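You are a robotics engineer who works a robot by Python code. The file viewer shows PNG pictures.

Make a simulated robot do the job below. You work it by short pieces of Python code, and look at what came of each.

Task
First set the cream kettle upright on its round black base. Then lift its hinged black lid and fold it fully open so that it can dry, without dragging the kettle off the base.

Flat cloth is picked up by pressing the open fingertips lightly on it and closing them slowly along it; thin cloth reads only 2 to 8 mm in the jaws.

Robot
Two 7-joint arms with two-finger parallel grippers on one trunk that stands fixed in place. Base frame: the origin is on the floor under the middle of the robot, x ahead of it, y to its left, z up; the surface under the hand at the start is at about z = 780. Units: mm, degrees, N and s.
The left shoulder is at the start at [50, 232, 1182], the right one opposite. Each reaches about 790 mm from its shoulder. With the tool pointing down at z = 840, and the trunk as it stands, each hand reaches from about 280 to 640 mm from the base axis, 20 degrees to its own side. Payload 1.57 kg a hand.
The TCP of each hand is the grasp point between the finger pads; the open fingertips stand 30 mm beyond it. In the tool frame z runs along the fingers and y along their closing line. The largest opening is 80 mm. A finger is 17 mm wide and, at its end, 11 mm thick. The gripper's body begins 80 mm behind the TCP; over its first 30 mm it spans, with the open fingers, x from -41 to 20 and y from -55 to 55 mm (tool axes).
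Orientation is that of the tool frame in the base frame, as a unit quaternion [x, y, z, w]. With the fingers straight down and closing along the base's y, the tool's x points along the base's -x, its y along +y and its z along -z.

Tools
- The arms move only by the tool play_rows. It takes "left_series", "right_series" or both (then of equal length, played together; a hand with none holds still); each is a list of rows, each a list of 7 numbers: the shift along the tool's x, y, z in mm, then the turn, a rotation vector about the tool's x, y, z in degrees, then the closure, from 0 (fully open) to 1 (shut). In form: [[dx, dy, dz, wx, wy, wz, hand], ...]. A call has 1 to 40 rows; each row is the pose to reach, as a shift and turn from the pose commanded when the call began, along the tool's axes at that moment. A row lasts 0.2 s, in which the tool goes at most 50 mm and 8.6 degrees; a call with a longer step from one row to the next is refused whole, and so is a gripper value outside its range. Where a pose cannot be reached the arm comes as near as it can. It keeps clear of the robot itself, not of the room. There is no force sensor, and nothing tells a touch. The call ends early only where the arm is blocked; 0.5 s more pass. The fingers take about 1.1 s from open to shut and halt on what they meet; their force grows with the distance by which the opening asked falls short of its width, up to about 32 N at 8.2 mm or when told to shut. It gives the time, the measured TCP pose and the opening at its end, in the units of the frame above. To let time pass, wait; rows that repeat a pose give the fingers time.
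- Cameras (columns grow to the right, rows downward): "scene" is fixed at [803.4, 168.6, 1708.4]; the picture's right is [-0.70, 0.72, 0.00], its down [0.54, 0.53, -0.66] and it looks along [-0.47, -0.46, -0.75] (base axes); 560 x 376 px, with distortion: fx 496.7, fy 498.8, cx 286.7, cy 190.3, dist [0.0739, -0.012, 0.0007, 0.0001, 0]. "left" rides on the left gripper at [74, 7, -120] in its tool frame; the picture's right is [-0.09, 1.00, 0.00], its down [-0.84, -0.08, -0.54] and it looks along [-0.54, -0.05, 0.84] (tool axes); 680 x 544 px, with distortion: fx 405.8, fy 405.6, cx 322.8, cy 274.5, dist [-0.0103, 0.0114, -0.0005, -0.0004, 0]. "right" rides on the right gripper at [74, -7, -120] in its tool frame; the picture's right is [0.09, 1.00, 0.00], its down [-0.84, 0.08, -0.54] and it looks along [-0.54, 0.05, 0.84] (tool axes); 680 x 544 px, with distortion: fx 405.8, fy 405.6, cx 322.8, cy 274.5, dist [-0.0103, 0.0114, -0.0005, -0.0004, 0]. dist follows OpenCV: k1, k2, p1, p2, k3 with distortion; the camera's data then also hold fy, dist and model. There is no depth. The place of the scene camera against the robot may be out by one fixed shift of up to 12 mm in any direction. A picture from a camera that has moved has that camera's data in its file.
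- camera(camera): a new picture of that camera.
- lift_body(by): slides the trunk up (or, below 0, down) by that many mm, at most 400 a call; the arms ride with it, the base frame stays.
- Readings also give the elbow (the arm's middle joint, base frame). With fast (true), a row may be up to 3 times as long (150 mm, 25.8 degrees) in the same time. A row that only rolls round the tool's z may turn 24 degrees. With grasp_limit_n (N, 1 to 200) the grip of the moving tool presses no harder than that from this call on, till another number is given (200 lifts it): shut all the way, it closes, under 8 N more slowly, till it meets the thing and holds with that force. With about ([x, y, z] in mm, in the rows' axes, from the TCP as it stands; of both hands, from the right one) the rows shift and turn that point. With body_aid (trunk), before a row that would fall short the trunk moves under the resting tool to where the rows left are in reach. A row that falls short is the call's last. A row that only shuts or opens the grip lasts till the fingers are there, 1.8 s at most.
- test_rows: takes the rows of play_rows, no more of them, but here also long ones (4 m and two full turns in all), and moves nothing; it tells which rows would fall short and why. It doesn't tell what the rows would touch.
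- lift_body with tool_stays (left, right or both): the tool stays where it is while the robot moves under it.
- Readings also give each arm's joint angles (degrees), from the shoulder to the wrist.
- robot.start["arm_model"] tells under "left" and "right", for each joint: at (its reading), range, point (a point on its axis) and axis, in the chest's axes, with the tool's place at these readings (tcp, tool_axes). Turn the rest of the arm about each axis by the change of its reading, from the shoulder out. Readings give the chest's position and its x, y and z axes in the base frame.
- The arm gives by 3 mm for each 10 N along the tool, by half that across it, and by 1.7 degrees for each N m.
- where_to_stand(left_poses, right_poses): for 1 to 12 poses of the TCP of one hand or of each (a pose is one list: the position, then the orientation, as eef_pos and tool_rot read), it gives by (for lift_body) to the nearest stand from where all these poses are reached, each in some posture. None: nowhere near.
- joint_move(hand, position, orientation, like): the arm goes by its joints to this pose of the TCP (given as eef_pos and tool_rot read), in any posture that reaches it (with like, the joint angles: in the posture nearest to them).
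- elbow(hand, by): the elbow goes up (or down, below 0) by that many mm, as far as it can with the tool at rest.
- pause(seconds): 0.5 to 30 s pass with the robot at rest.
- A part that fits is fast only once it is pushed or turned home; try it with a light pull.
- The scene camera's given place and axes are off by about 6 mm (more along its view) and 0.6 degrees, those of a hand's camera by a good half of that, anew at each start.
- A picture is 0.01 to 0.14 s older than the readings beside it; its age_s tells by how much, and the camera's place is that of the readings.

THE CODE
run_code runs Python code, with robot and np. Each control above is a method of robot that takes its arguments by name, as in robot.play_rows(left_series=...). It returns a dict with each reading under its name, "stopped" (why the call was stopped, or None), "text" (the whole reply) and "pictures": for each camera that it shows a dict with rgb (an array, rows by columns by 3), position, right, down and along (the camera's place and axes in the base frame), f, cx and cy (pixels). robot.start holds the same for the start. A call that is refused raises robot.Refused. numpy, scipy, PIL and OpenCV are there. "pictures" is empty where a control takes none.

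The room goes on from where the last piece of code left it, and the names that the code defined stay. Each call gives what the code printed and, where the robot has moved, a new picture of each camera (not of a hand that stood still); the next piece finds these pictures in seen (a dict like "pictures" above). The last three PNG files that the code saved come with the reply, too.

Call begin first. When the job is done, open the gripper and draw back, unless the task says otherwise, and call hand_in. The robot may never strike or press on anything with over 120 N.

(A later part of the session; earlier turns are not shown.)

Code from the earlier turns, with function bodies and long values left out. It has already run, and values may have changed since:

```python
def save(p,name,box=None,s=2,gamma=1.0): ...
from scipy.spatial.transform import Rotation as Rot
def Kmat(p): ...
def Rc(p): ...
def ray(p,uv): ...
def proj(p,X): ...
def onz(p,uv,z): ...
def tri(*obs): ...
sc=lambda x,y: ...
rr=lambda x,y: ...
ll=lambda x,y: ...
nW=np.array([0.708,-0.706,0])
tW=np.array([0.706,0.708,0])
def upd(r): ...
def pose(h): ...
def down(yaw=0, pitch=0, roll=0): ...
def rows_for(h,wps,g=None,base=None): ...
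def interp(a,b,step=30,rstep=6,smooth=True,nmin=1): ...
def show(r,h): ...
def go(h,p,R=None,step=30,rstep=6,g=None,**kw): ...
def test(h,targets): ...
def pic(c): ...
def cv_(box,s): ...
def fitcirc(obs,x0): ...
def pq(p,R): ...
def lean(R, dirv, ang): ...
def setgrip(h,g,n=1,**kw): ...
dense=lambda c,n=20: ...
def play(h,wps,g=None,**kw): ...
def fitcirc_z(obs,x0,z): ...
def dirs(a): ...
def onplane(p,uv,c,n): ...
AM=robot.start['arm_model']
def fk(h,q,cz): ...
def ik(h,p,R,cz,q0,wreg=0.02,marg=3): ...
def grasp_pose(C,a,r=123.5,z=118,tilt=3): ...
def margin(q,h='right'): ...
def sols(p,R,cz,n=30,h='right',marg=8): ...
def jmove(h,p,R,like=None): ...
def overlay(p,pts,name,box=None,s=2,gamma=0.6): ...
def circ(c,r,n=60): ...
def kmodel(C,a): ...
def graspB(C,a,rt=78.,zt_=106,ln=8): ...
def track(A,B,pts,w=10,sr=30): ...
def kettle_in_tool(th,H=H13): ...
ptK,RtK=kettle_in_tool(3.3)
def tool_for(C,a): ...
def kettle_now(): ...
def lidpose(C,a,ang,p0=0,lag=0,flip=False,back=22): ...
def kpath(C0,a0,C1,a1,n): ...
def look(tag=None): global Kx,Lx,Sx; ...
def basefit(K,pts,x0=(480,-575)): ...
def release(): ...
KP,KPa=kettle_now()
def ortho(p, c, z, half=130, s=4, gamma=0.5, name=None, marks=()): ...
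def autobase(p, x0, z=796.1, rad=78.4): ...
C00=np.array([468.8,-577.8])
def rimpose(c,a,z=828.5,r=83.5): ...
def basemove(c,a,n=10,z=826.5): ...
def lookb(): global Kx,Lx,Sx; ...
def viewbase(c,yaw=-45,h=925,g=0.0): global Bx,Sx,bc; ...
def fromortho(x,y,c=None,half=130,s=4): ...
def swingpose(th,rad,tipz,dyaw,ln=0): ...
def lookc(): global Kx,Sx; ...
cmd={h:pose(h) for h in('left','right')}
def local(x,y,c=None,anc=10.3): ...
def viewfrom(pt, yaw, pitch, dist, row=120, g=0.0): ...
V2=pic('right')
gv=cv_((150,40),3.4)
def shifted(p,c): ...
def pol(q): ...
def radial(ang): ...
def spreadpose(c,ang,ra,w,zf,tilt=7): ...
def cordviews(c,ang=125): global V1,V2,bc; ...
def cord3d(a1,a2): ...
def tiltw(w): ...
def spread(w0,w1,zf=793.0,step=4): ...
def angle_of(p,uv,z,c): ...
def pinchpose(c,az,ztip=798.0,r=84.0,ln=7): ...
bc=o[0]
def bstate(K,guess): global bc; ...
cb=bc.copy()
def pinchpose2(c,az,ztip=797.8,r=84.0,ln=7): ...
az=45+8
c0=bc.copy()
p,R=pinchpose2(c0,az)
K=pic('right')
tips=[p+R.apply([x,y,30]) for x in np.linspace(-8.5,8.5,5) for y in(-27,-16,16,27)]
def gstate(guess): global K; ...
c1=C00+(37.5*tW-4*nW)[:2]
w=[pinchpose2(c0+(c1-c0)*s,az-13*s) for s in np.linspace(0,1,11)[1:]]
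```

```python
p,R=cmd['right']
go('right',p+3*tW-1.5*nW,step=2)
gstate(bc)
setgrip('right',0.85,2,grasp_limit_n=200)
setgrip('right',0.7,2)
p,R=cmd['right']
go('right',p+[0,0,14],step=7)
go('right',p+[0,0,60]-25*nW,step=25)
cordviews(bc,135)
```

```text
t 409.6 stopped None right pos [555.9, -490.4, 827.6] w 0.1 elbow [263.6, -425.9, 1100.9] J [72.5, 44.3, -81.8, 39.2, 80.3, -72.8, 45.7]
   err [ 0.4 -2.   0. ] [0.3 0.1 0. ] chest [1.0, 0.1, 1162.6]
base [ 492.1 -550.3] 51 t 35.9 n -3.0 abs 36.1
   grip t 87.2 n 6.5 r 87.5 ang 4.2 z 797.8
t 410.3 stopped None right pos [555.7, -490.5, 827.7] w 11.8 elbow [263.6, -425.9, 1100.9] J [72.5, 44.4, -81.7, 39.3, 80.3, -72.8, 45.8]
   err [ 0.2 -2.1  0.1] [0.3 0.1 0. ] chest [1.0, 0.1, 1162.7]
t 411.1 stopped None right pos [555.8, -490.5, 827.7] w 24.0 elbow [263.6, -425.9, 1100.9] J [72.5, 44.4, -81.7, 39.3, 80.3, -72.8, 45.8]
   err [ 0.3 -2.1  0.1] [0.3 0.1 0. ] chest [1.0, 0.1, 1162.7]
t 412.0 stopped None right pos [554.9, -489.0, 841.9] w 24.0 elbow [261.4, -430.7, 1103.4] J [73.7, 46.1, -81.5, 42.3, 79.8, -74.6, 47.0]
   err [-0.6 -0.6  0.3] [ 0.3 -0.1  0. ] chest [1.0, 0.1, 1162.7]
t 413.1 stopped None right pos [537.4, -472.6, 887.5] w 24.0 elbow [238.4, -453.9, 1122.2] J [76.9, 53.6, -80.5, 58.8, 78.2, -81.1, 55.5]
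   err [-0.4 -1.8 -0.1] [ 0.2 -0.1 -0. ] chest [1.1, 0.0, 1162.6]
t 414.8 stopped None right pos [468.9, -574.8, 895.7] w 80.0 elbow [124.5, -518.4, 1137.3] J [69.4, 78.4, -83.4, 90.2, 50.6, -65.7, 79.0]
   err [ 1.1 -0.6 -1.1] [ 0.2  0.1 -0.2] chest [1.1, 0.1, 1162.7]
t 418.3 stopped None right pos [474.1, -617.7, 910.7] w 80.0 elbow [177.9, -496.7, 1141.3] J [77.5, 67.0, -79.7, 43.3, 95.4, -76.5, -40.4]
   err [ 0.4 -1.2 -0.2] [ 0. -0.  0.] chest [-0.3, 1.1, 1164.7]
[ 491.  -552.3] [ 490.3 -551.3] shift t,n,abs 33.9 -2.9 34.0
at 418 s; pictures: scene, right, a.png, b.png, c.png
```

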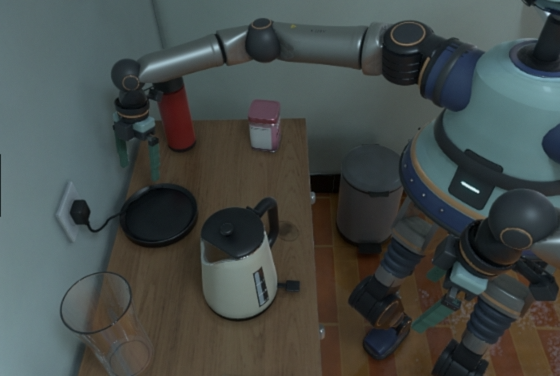

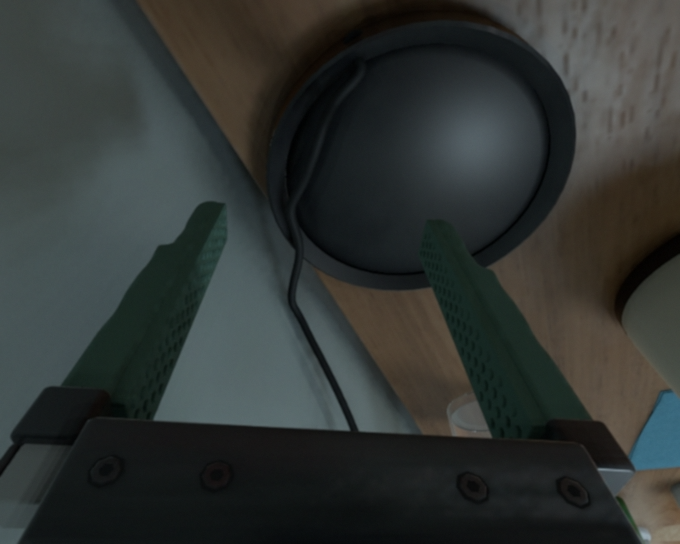

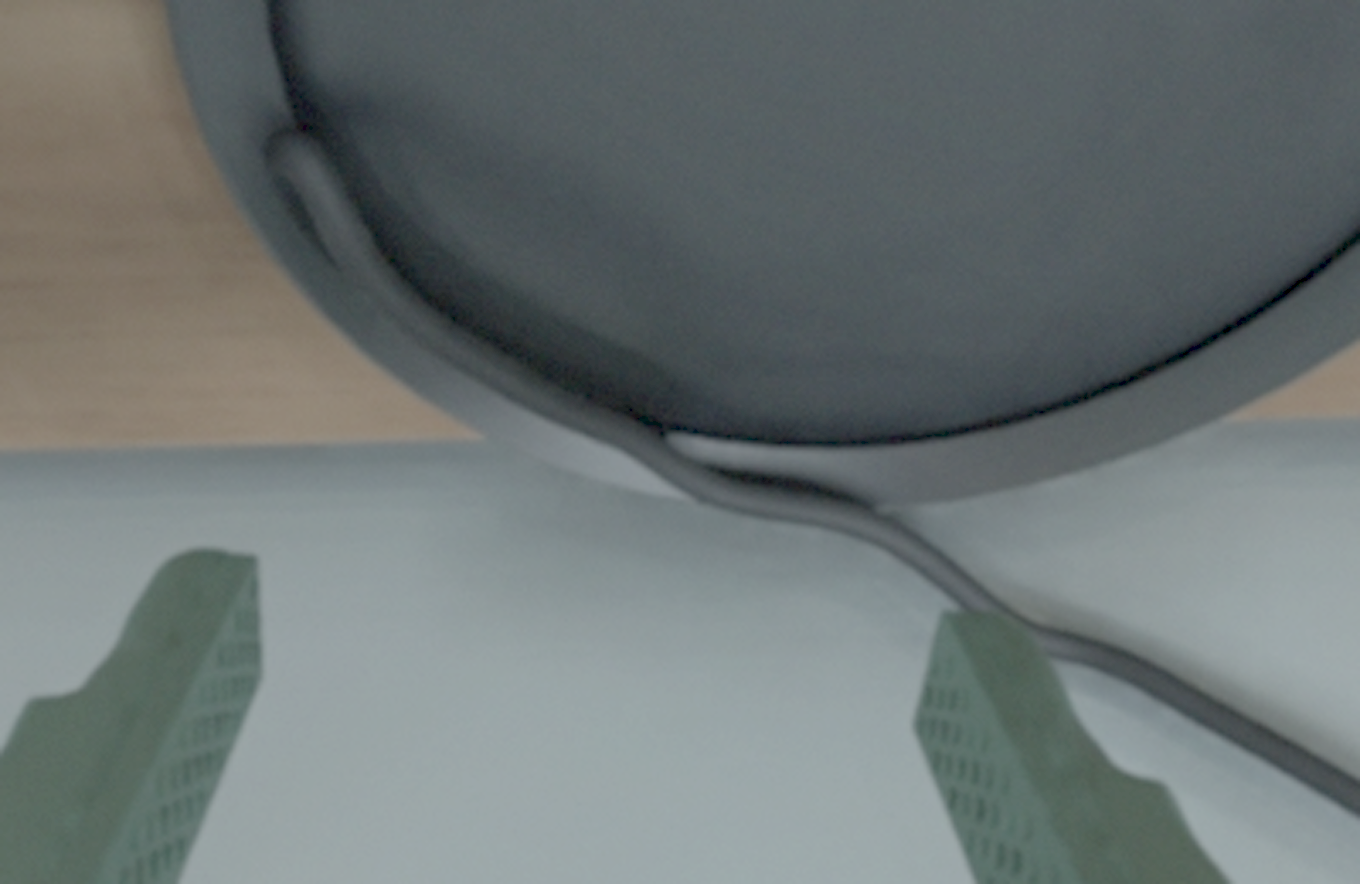

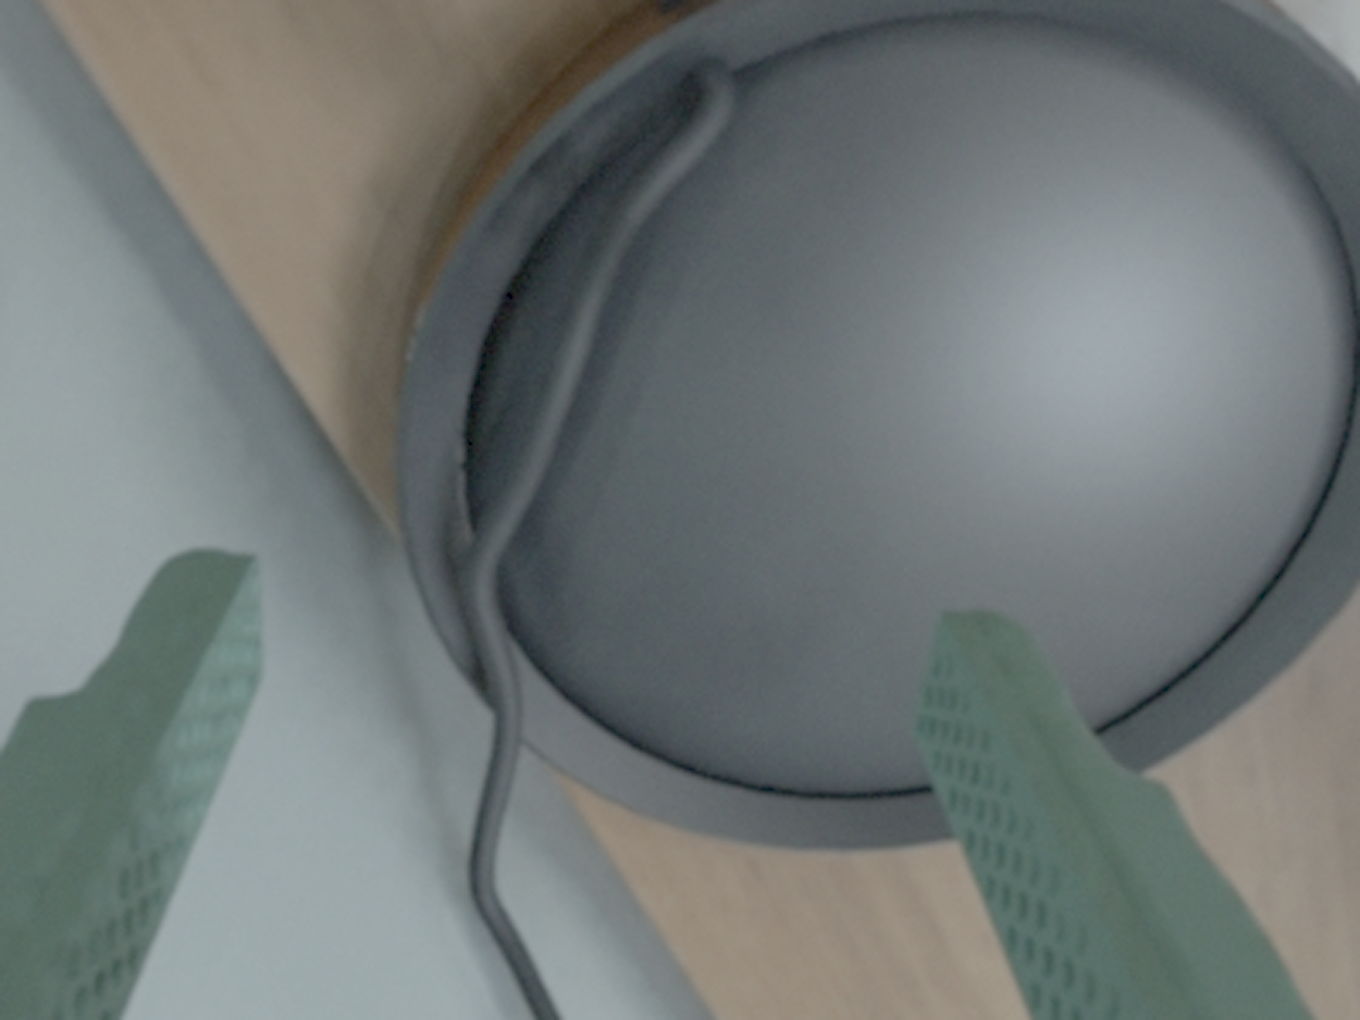

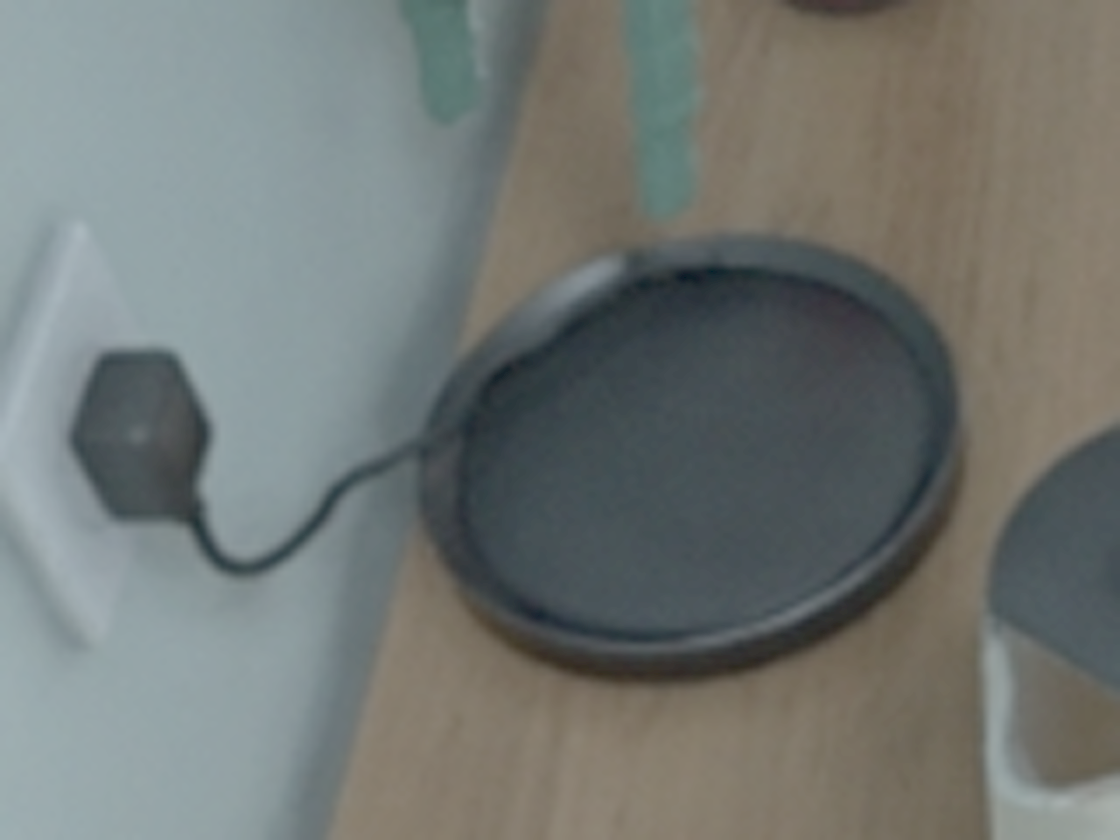

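```python
print(pol(onz(V2,gv(680,-5),790)))
c3=cord3d([(282,150),(302,152),(340,215),(385,285),(460,355),(560,405),(640,445),(710,490),(800,505),(880,525),(1050,643)],[(708,70),(722,95),(700,135),(630,215),(595,295),(560,400),(520,495),(483,570),(490,640),(508,710),(482,880),(540,1000)])
```

```text
t -89.1 n 7.3 r 89.4 ang 175.3 z 790.0
t -79.9 n 6.4 r 80.2 ang 175.4 z 800.5 [0.0, 0.0]
t -77.1 n 6.4 r 77.4 ang 175.2 z 800.9 [0.0, 0.0]
t -73.3 n 14.1 r 74.7 ang 169.1 z 804.7 [0.0, 0.0]
t -69.2 n 24.4 r 73.3 ang 160.6 z 807.8 [0.1, 0.1]
t -59.8 n 35.1 r 69.3 ang 149.6 z 811.7 [0.1, 0.1]
t -46.1 n 47.8 r 66.4 ang 134.0 z 811.3 [0.1, 0.1]
t -34.3 n 60.0 r 69.1 ang 119.8 z 810.1 [0.1, 0.1]
t -22.9 n 72.4 r 76.0 ang 107.6 z 810.6 [0.0, 0.0]
t -7.3 n 79.0 r 79.4 ang 95.3 z 809.3 [0.0, 0.0]
t 6.7 n 82.7 r 83.0 ang 85.4 z 811.1 [0.3, 0.3]
t 39.3 n 103.1 r 110.4 ang 69.1 z 824.0 [0.1, 0.1]
at 418 s; pictures: none, as the robot has not moved
```

```python
print([j['range'] for j in robot.start['arm_model']['right']['joints']] if 'joints' in robot.start['arm_model']['right'] else robot.start['arm_model']['right'].keys())
print(ptK,RtK.as_euler('zyx',degrees=True))
```

```text
dict_keys(['at', 'range', 'point', 'axis', 'slides', 'tcp', 'tool_axes'])
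[-52.4   1.2 149.6] [  0.2 -11.3 179.7]
at 418 s; pictures: none, as the robot has not moved
```

```python
print(AM['right']['range'])
Cb=np.r_[bc,796.6]
for cz in (1200,1260):
  for a in (100,120,135,150,165):
    q=np.array([73,72,-73,52,93,-77,-36.])
    pp,RR=tool_for(Cb,a); q,e,pts=ik('right',pp,RR,cz,q)
    s='cz %d a %d place e%.0f m%.0f J7 %.0f elb%s |'%(cz,a,e,margin(q),q[6],np.round(pts[3]))
    for ang,lag in ((0,0),(30,0),(60,0),(90,20),(110,40),(110,10)):
        pp,RR=lidpose(Cb,a,ang,0,lag); q,e,pts=ik('right',pp,RR,cz,q)
        s+=' %d/%d:e%.0f m%.0f'%(ang,lag,e,margin(q))
    print(s)
```

```text
[[-66.0, 170.0], [-23.0, 147.0], [-147.0, 147.0], [2.0, 144.0], [-164.0, 164.0], [-115.0, 115.0], [-172.0, 172.0]]
cz 1200 a 100 place e0 m28 J7 97 elb[ 191. -489. 1164.] | 0/0:e0 m17 30/0:e0 m16 60/0:e0 m4 90/20:e0 m3 110/40:e0 m3 110/10:e57 m3
cz 1200 a 120 place e0 m33 J7 78 elb[ 153. -507. 1169.] | 0/0:e0 m17 30/0:e0 m24 60/0:e0 m16 90/20:e0 m6 110/40:e0 m3 110/10:e0 m11
cz 1200 a 135 place e0 m37 J7 61 elb[ 126. -516. 1175.] | 0/0:e0 m16 30/0:e0 m31 60/0:e0 m20 90/20:e0 m9 110/40:e0 m5 110/10:e0 m11
cz 1200 a 150 place e0 m42 J7 42 elb[ 105. -522. 1182.] | 0/0:e0 m16 30/0:e0 m38 60/0:e0 m20 90/20:e0 m8 110/40:e0 m4 110/10:e0 m14
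cz 1200 a 165 place e0 m45 J7 21 elb[  91. -524. 1187.] | 0/0:e0 m16 30/0:e0 m43 60/0:e0 m26 90/20:e0 m16 110/40:e0 m13 110/10:e0 m6
cz 1260 a 100 place e0 m36 J7 97 elb[ 196. -482. 1201.] | 0/0:e0 m23 30/0:e0 m22 60/0:e0 m6 90/20:e0 m3 110/40:e0 m3 110/10:e48 m3
cz 1260 a 120 place e0 m41 J7 79 elb[ 160. -502. 1211.] | 0/0:e0 m23 30/0:e0 m31 60/0:e0 m20 90/20:e0 m8 110/40:e0 m4 110/10:e0 m13
cz 1260 a 135 place e0 m46 J7 63 elb[ 135. -512. 1219.] | 0/0:e0 m23 30/0:e0 m39 60/0:e0 m22 90/20:e0 m13 110/40:e0 m10 110/10:e0 m12
cz 1260 a 150 place e0 m51 J7 43 elb[ 115. -518. 1227.] | 0/0:e0 m23 30/0:e0 m47 60/0:e0 m22 90/20:e0 m12 110/40:e0 m8 110/10:e0 m24
cz 1260 a 165 place e0 m54 J7 22 elb[ 103. -521. 1232.] | 0/0:e0 m23 30/0:e0 m52 60/0:e0 m27 90/20:e0 m20 110/40:e0 m17 110/10:e0 m16
at 418 s; pictures: none, as the robot has not moved
```

```python
p,R=cmd['right']
go('right',p+[-25,25,70],down(10,8),g=0.3)
upd(robot.lift_body(by=85)); cmd={h:pose(h) for h in('left','right')}
Ck=np.array([KP[0],KP[1],780.]); ak=KPa[0]
pg,Rg=graspB(Ck,ak)
pre=pg+Rg.apply([0,0,-135])
print(pg,pre,cmd['right'][0])
go('right',[pre[0],pre[1],1075],Rg,step=40)
go('right',pre,Rg)
K=pic('right'); overlay(K,kmodel(Ck,ak),'a.png',None,2,0.6);
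```

```text
t 419.6 stopped None right pos [449.7, -594.0, 980.6] w 56.0 elbow [149.1, -509.5, 1160.7] J [85.3, 74.1, -77.8, 60.6, 88.2, -88.5, -24.0]
   err [ 1.  -2.5 -0.3] [-0.1 -0.2  0.1] chest [-0.4, 1.0, 1164.7]
[ 409.  -282.8  915.7] [ 390.5 -286.  1049.4] [ 449.7 -593.2 1065.3]
t 423.7 stopped None right pos [390.5, -286.7, 1075.2] w 56.0 elbow [169.6, -501.1, 1243.6] J [83.6, 69.3, -76.3, 121.5, 86.6, -91.9, 41.6]
   err [ 0.  -0.7  0.2] [-0.1 -0.1  0.1] chest [-1.5, 1.0, 1252.7]
t 424.5 stopped None right pos [391.2, -285.9, 1050.8] w 56.0 elbow [170.2, -502.3, 1236.0] J [80.4, 69.5, -77.9, 121.5, 83.5, -88.5, 41.5]
   err [0.7 0.1 1.4] [-0.1  0.   0.1] chest [-1.6, 0.9, 1252.7]
at 425 s; pictures: scene, right, left, a.png
```

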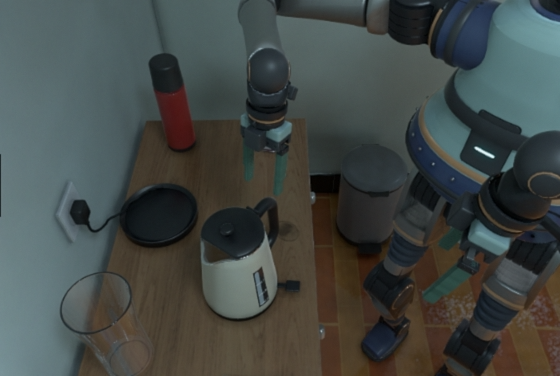

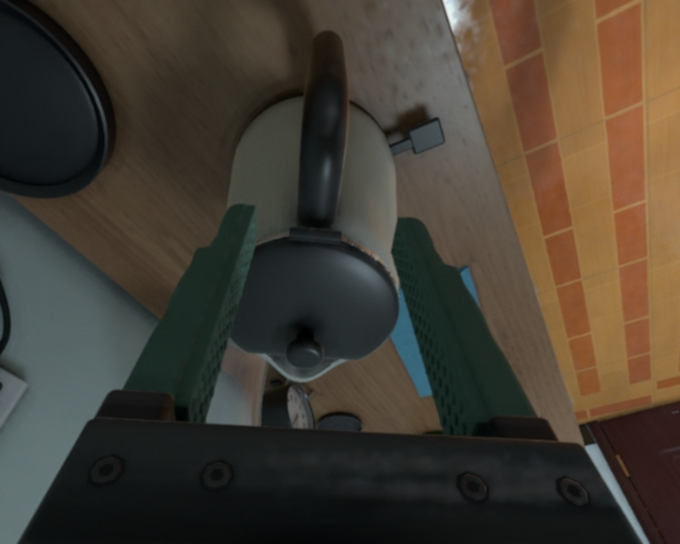

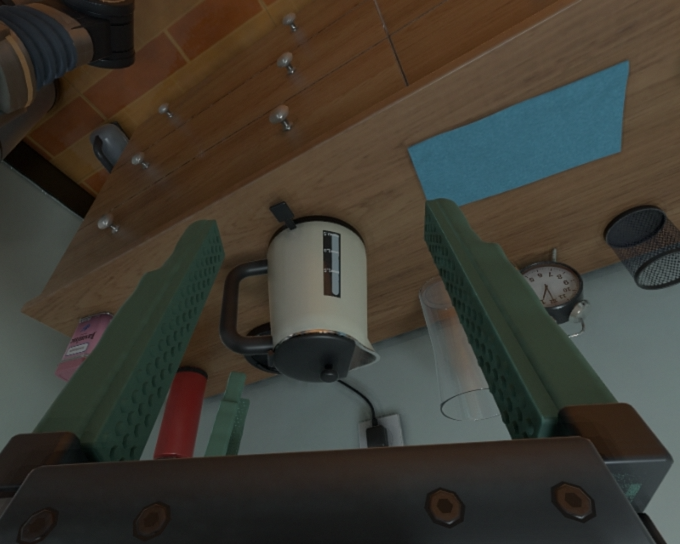

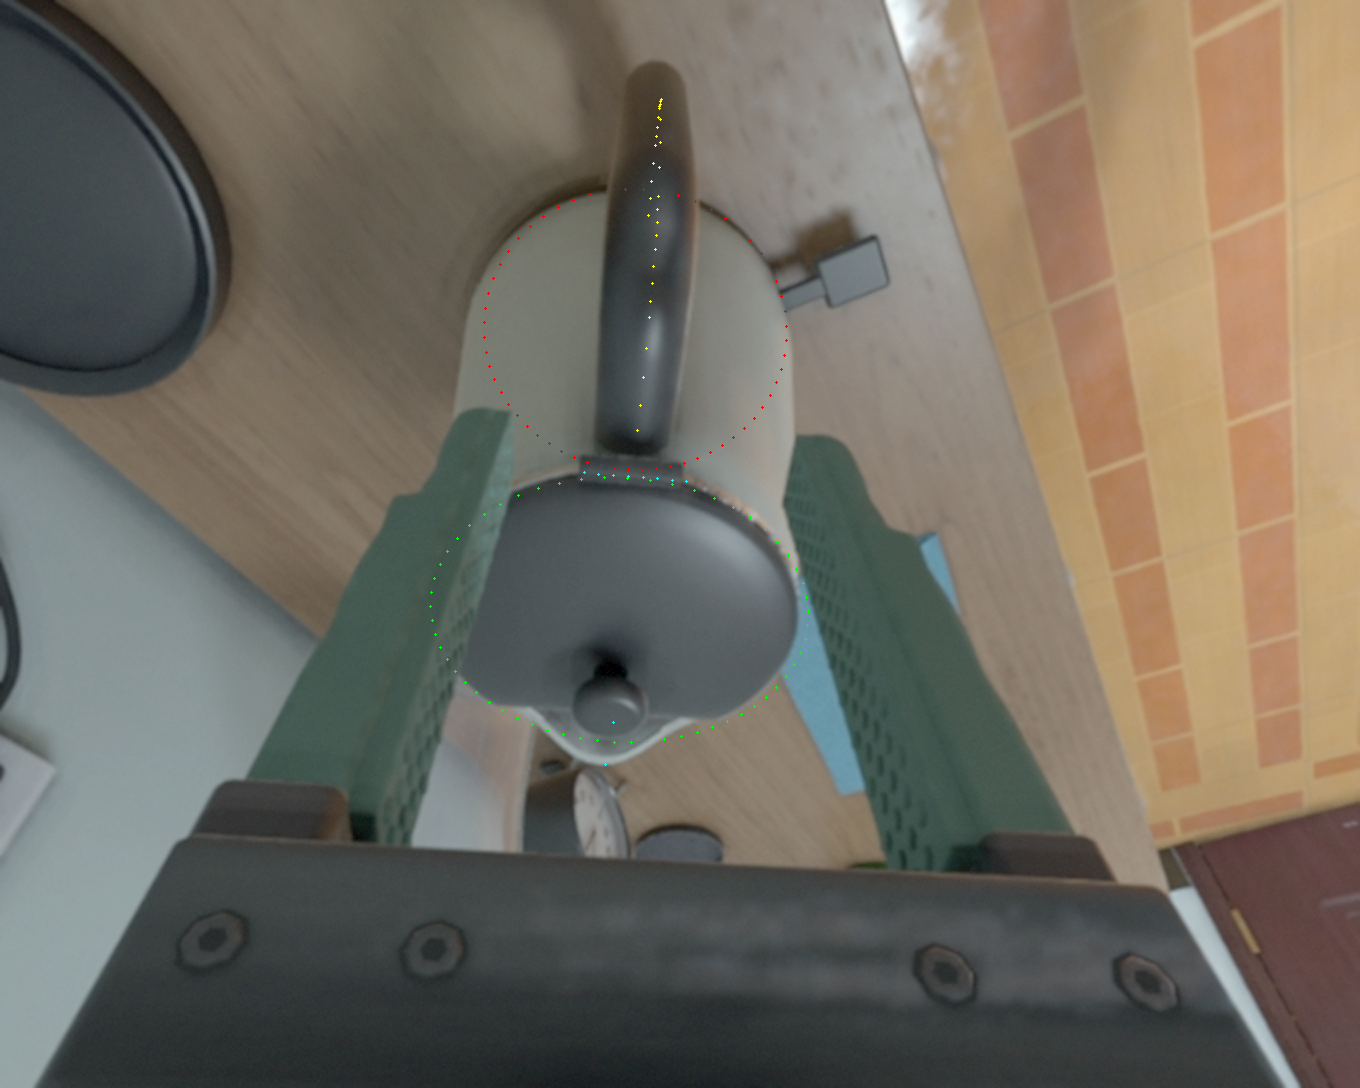

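```python
Ck=Ck+1.0*dirs(ak)[0]+[0,-0.8,0]
pg,Rg=graspB(Ck,ak)
go('right',pg+Rg.apply([0,0,-25]),Rg,step=28,g=0.3)
go('right',pg,Rg,step=9)
play('right',[cmd['right']]*4,[0.5,0.62,0.7,0.74],grasp_limit_n=200)
setgrip('right',1.0,2)
# lift, turning the tool to the pose that holds the kettle level
p1,R1=tool_for(Ck+[0,0,14],ak)
play('right',[(pg+(p1-pg)*s,Rg*Rot.from_rotvec(s*(Rg.inv()*R1).as_rotvec())) for s in np.linspace(0,1,7)[1:]])
play('right',kpath(Ck+[0,0,14],ak,Ck+[0,0,60],ak,6))
Cn,en=kettle_now(); print(Cn,en)
K=pic('right'); overlay(K,kmodel(Cn,en[0]),'a.png',None,2,0.6); L=pic('left'); overlay(L,kmodel(Cn,en[0]),'b.png',(190,170,420,440),4,0.6);
```

```text
t 426.2 stopped None right pos [405.3, -286.6, 941.5] w 56.0 elbow [183.2, -493.2, 1205.4] J [72.9, 65.8, -89.4, 114.7, 71.9, -73.4, 41.3]
   err [ 0.7 -2.2  1. ] [-0.1  0.   0.2] chest [-0.3, 0.9, 1247.0]
t 427.3 stopped None right pos [408.0, -284.0, 915.3] w 56.0 elbow [188.8, -489.8, 1197.5] J [69.9, 64.1, -90.5, 112.3, 69.0, -70.4, 41.7]
   err [ 0.  -0.2 -0.4] [-0.1  0.   0.1] chest [-0.3, 0.9, 1247.0]
t 429.2 stopped None right pos [408.2, -284.5, 915.3] w 23.6 elbow [186.1, -487.9, 1195.3] J [69.8, 64.2, -90.5, 112.3, 69.1, -70.2, 41.8]
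   err [ 0.2 -0.7 -0.4] [ 0.1 -0.  -0.1] chest [-0.3, 0.9, 1247.0]
t 430.0 stopped None right pos [408.2, -284.5, 915.3] w 23.8 elbow [185.7, -486.2, 1195.4] J [69.8, 64.2, -90.4, 112.3, 69.1, -70.2, 41.9]
   err [ 0.2 -0.7 -0.4] [ 0.1  0.1 -0.3] chest [-0.3, 0.9, 1247.0]
t 431.5 stopped None right pos [409.6, -284.4, 931.3] w 23.8 elbow [182.7, -492.2, 1202.7] J [70.5, 66.1, -89.3, 115.4, 67.8, -70.0, 43.3]
   err [ 0.2 -0.6  0.9] [ 0.1  0.6 -0.1] chest [0.3, -0.4, 1245.6]
t 433.0 stopped None right pos [410.2, -282.9, 976.5] w 23.8 elbow [175.1, -493.5, 1213.2] J [74.8, 67.8, -85.5, 118.5, 72.6, -76.1, 42.7]
   err [0.8 0.9 0.1] [0.1 0.  0.1] chest [0.2, -0.2, 1245.6]
[ 489.5 -268.4  840. ] [-170.     0.     0.1]
at 433 s; pictures: scene, right, a.png, b.png
```

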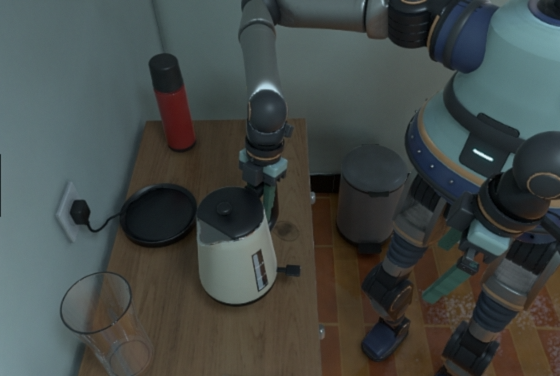

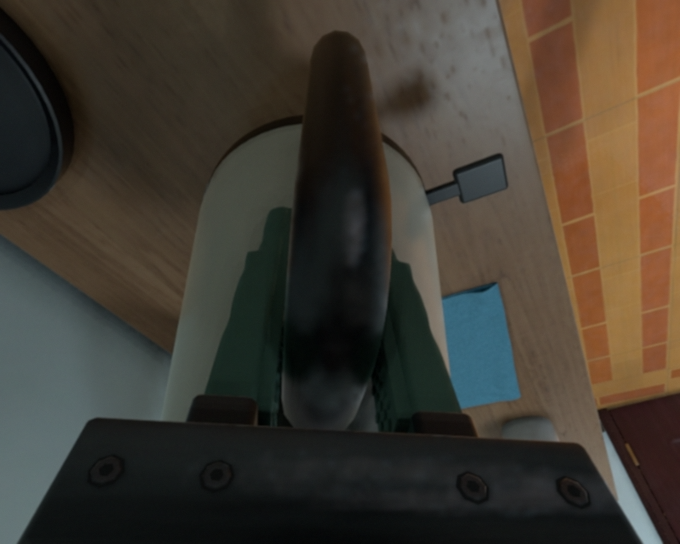

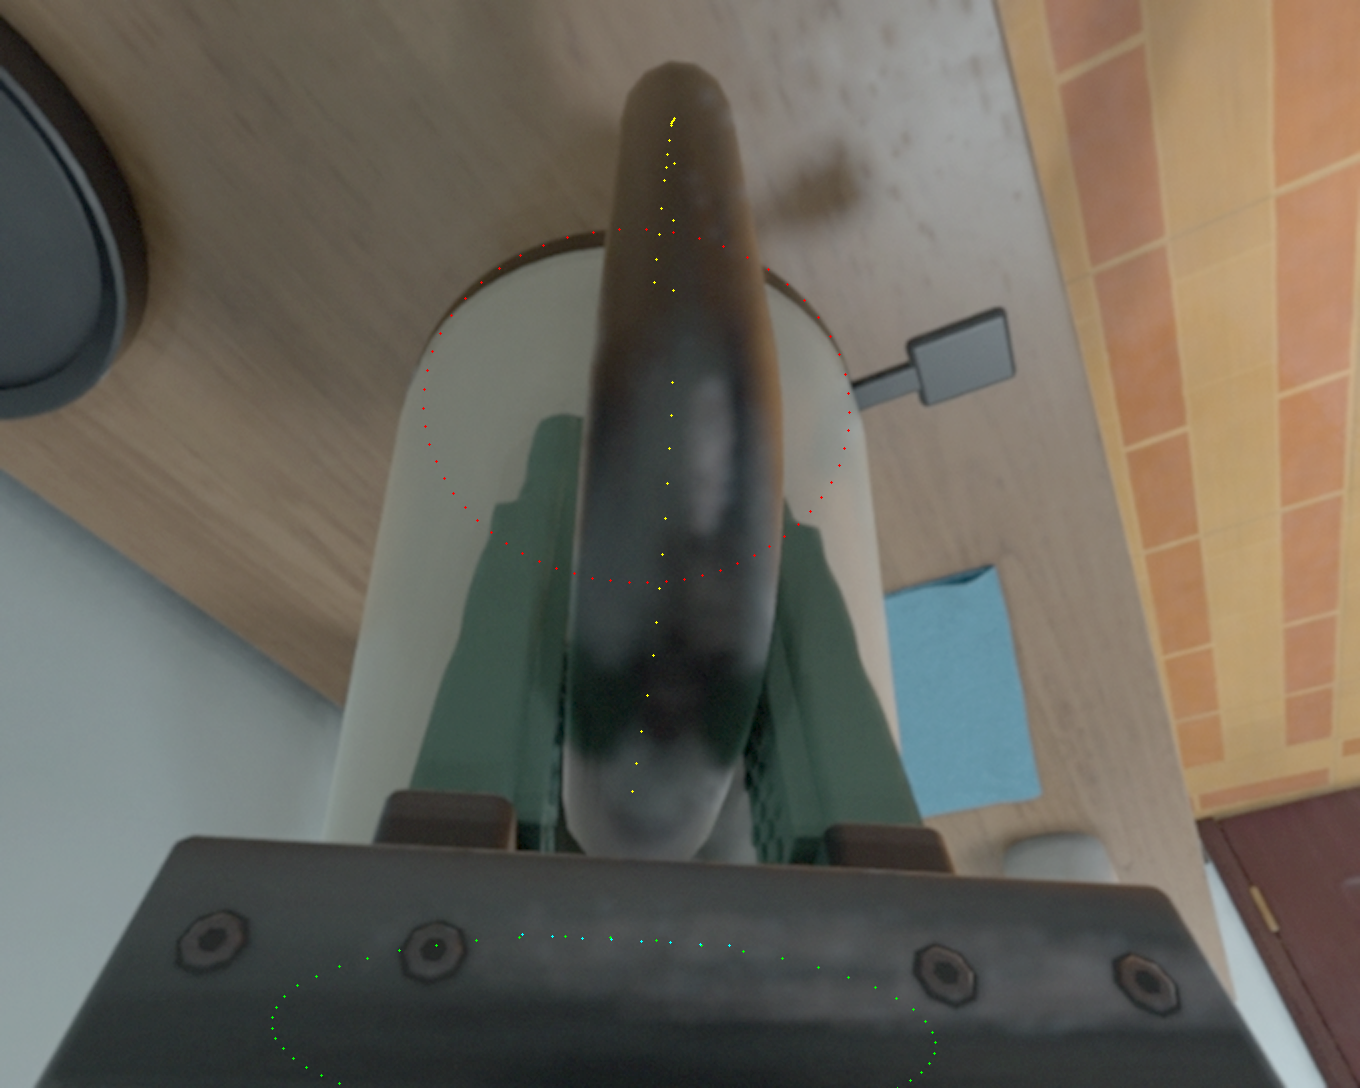

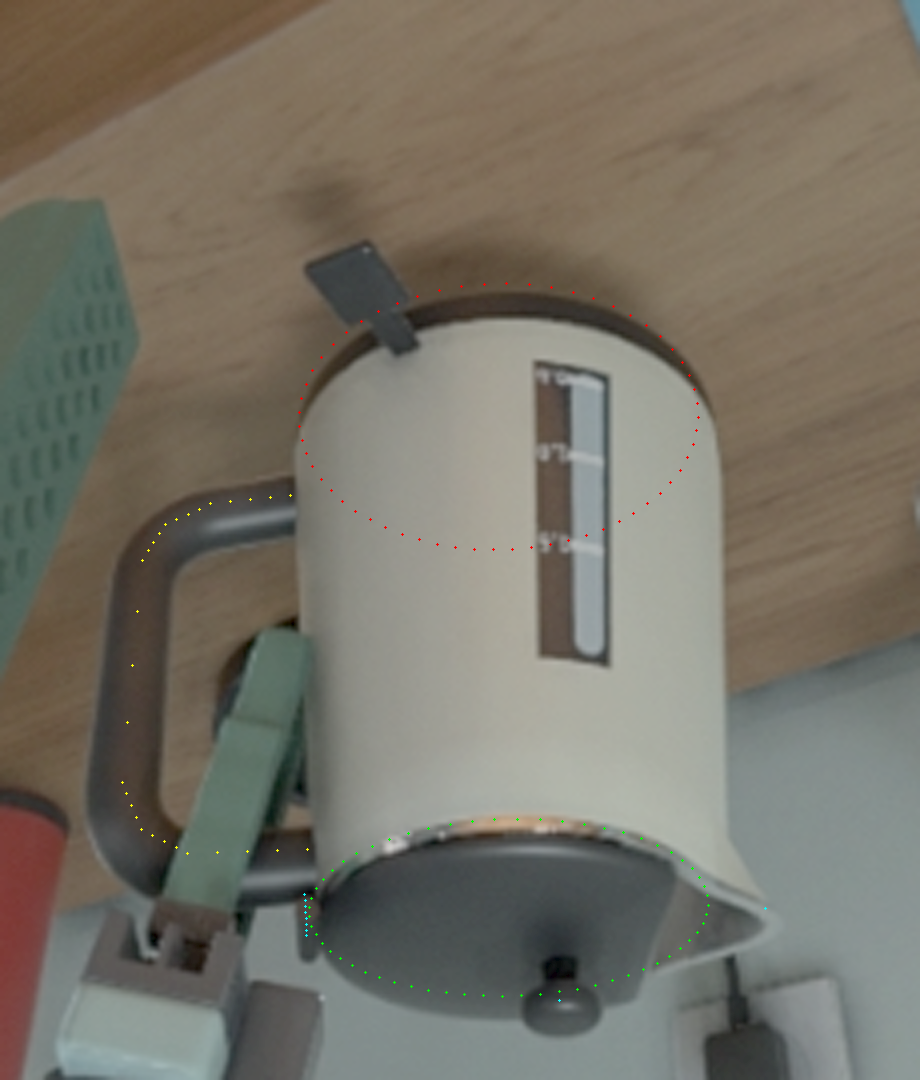

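```python
Cb=np.r_[bc,796.6]; aT=135.
C1=Cb+19*radial(316); C1[2]=842
play('right',kpath(Ck+[0,0,60],190-0.1,C1,aT,24))
print(kettle_now())
print(cmd['left'][0])
print(test('left',[([460,-20,1070],down(-80,25)),([480,-140,920],down(-88,38))])['text'])
K=pic('right'); Cn,en=kettle_now(); overlay(K,kmodel(Cn,en[0])+[circ([*bc,804.3],89)],'a.png',None,2,0.6);
```

```text
t 438.1 stopped None right pos [433.1, -475.7, 978.7] w 23.8 elbow [127.8, -513.8, 1229.5] J [79.2, 77.8, -88.5, 96.1, 76.2, -76.7, 65.6]
   err [-0.6  0.2  0.3] [-0.   0.   0.2] chest [0.9, -2.0, 1245.0]
(array([ 490.5, -532.5,  842.3]), array([135.2,   0. ,  -0. ]))
[ 401.1   80.8 1156.1]
7 every row is in reach
every row is in reach
at 438 s; pictures: scene, right, a.png
```

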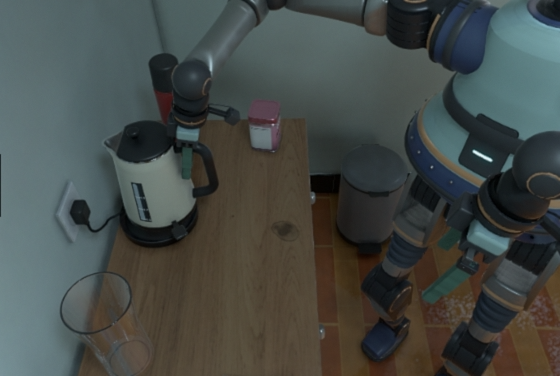

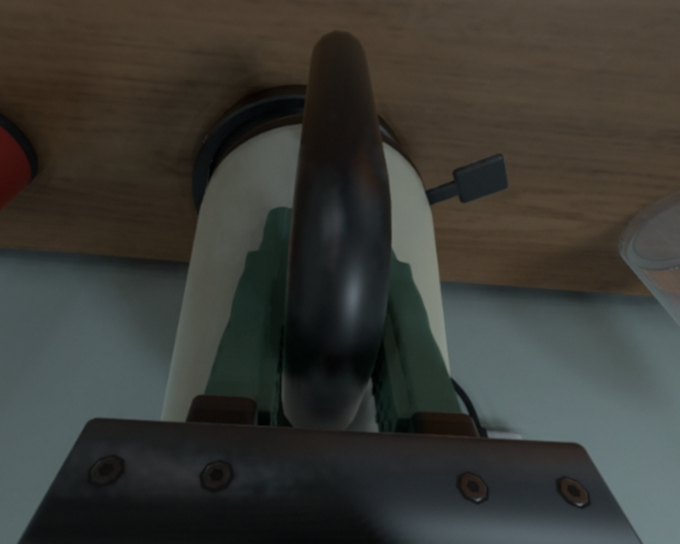

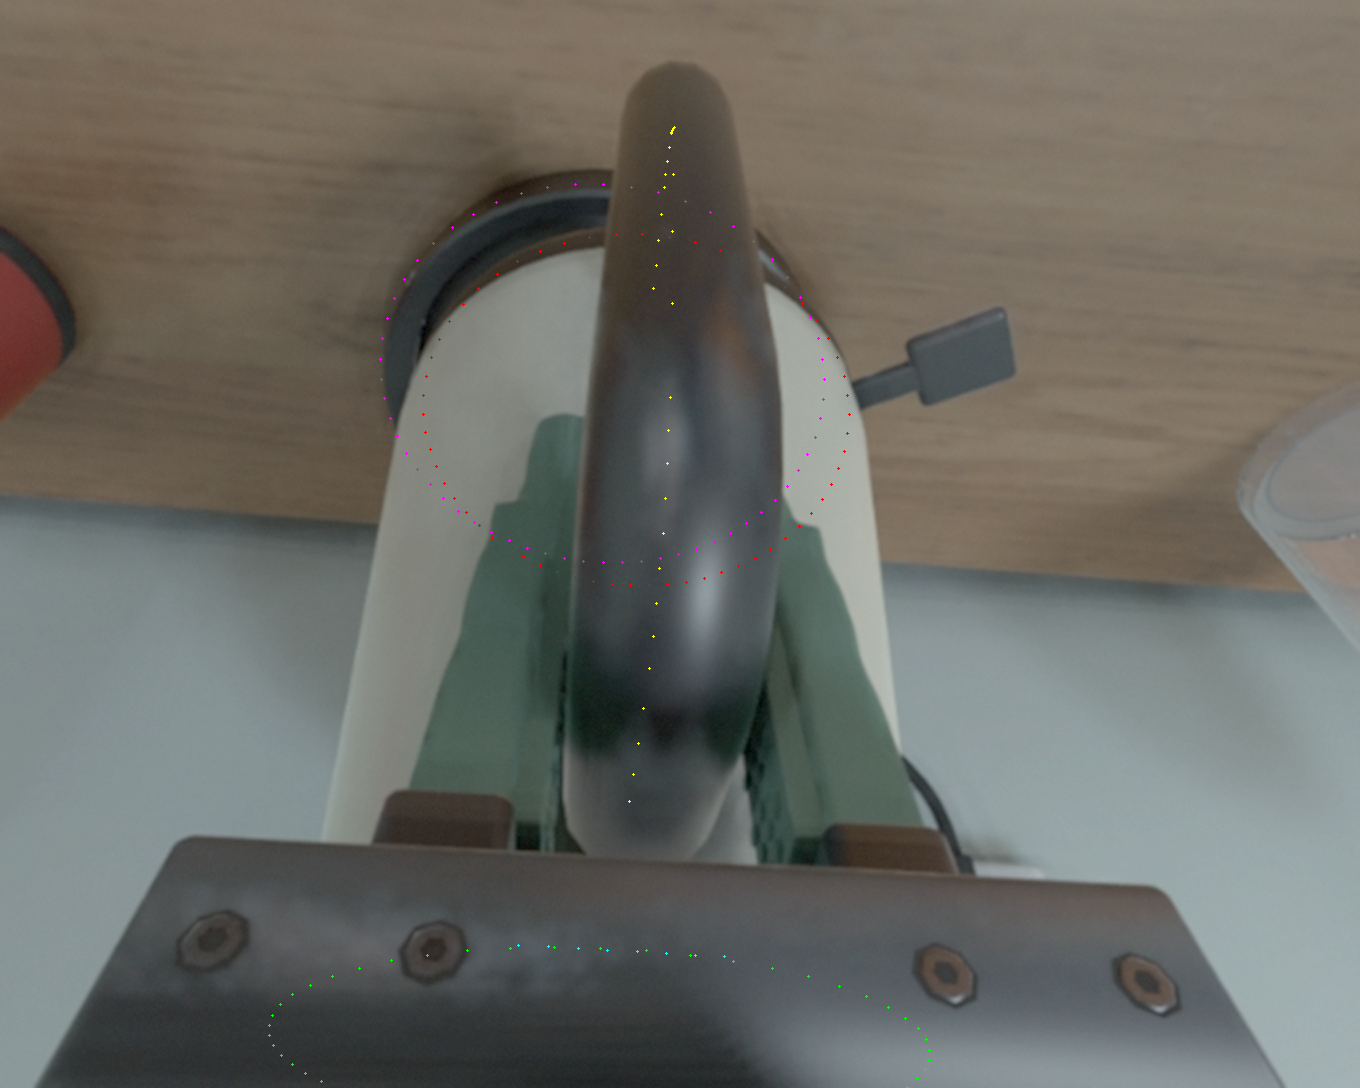

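```python
for tgt in ([480,-250,905],[480,-220,905],[480,-190,910]):
    r=test('left',[([460,-20,1070],down(-80,25)),(tgt,down(-88,38))])
    if 'every row' in r['text']: break
else: tgt=[480,-140,920]
go('left',[460,-20,1070],down(-80,25),step=40)
go('left',tgt,down(-88,38),step=35)
cmd['right']=cmd['right']; L=pic('left'); print(kettle_now())
Cn,en=kettle_now(); overlay(L,[circ([*bc,804.3],88),circ(Cn,76)],'b.png',(190,130,460,330),5,0.5);
```

```text
8 left hand would fall short: row 8 (row 8: joint 2 at its end (1 is at the shoulder); short by 9.0 mm and 0.0 degrees; the last pose is in reach with the trunk moved by -50.0 mm; with body_aid the robot looks for a place from which the rows are in reach)
8 every row is in reach
t 439.8 stopped None left pos [459.0, -20.8, 1066.5] w 80.1 elbow [327.0, 329.3, 1240.4] J [87.3, 23.1, -85.2, 93.7, 92.1, -69.2, -9.9]
   err [-1.  -0.8 -3.5] [-0.   0.2  0.3] chest [0.5, -0.2, 1251.5]
t 442.1 stopped None left pos [480.2, -221.3, 905.4] w 80.1 elbow [301.0, 121.0, 1138.6] J [64.7, -17.8, -83.7, 35.2, 91.6, -48.6, -46.1]
   err [ 0.2 -1.3  0.4] [-0.1  0.1  0.1] chest [0.4, -0.3, 1251.1]
(array([ 489.5, -532.6,  840.1]), array([135.2,   0.1,   0. ]))
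at 442 s; pictures: scene, left, b.png
```

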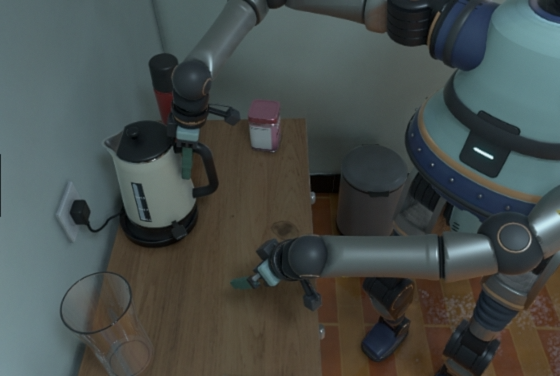

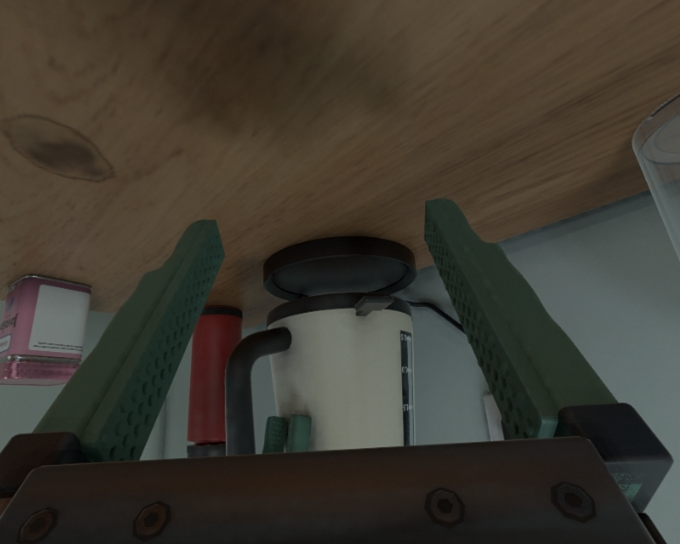

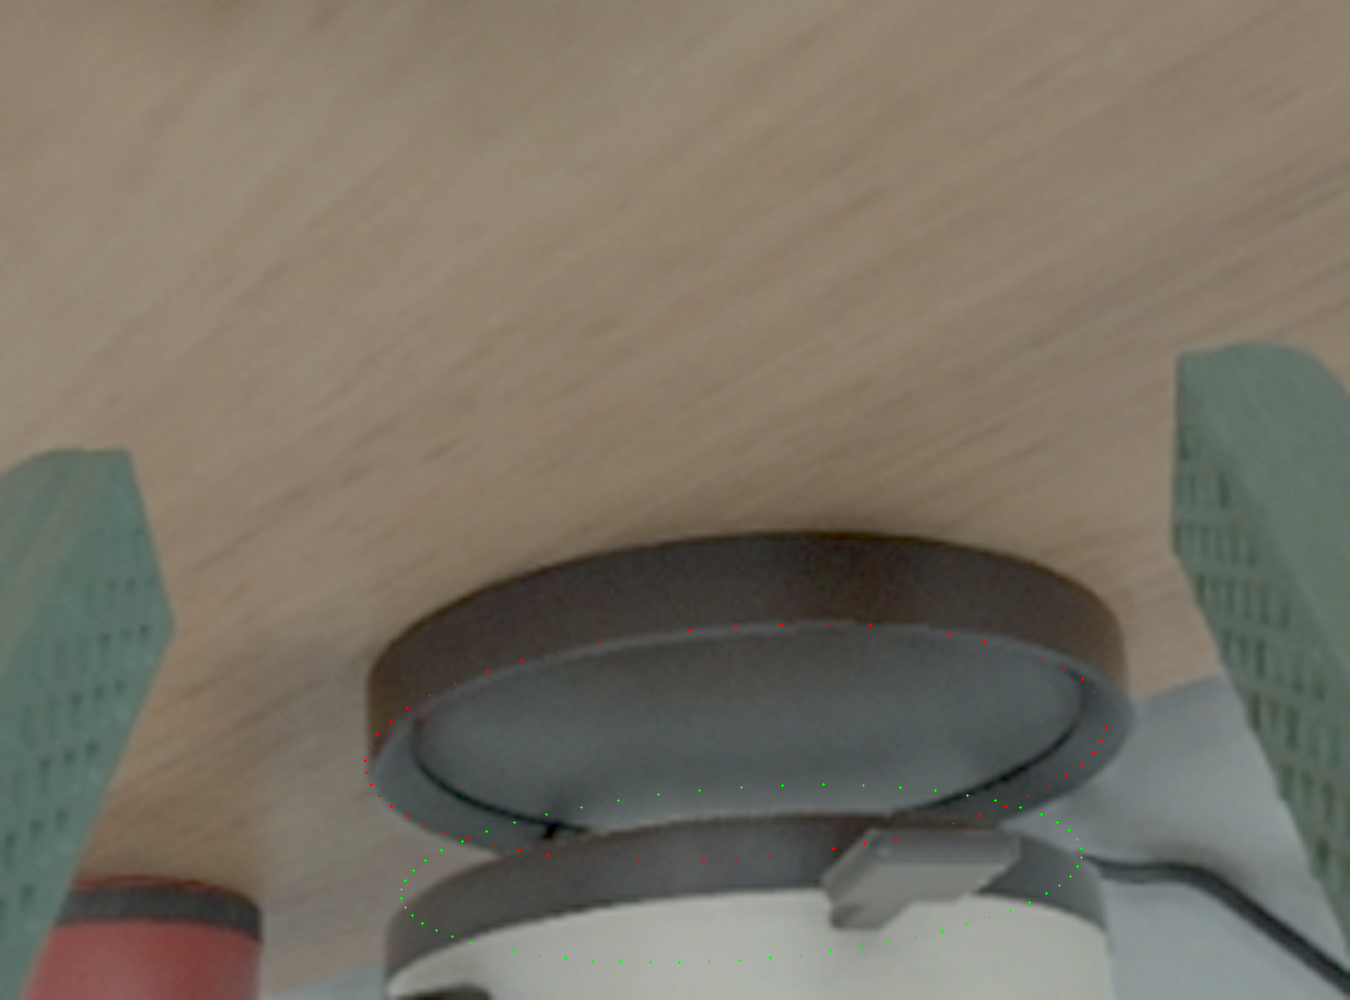

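```python
save(L,'a.png',(255,225,425,335),8,0.45)
K=pic('right'); save(K,'b.png',(170,60,450,240),5,0.45)
print(L['position'],pose('right')[0],pose('left')[0])
```

```text
[481.7 -87.6 954.6] [ 432.4 -475.9  976.7] [ 480.2 -221.3  905.4]
at 442 s; pictures: a.png, b.png
```

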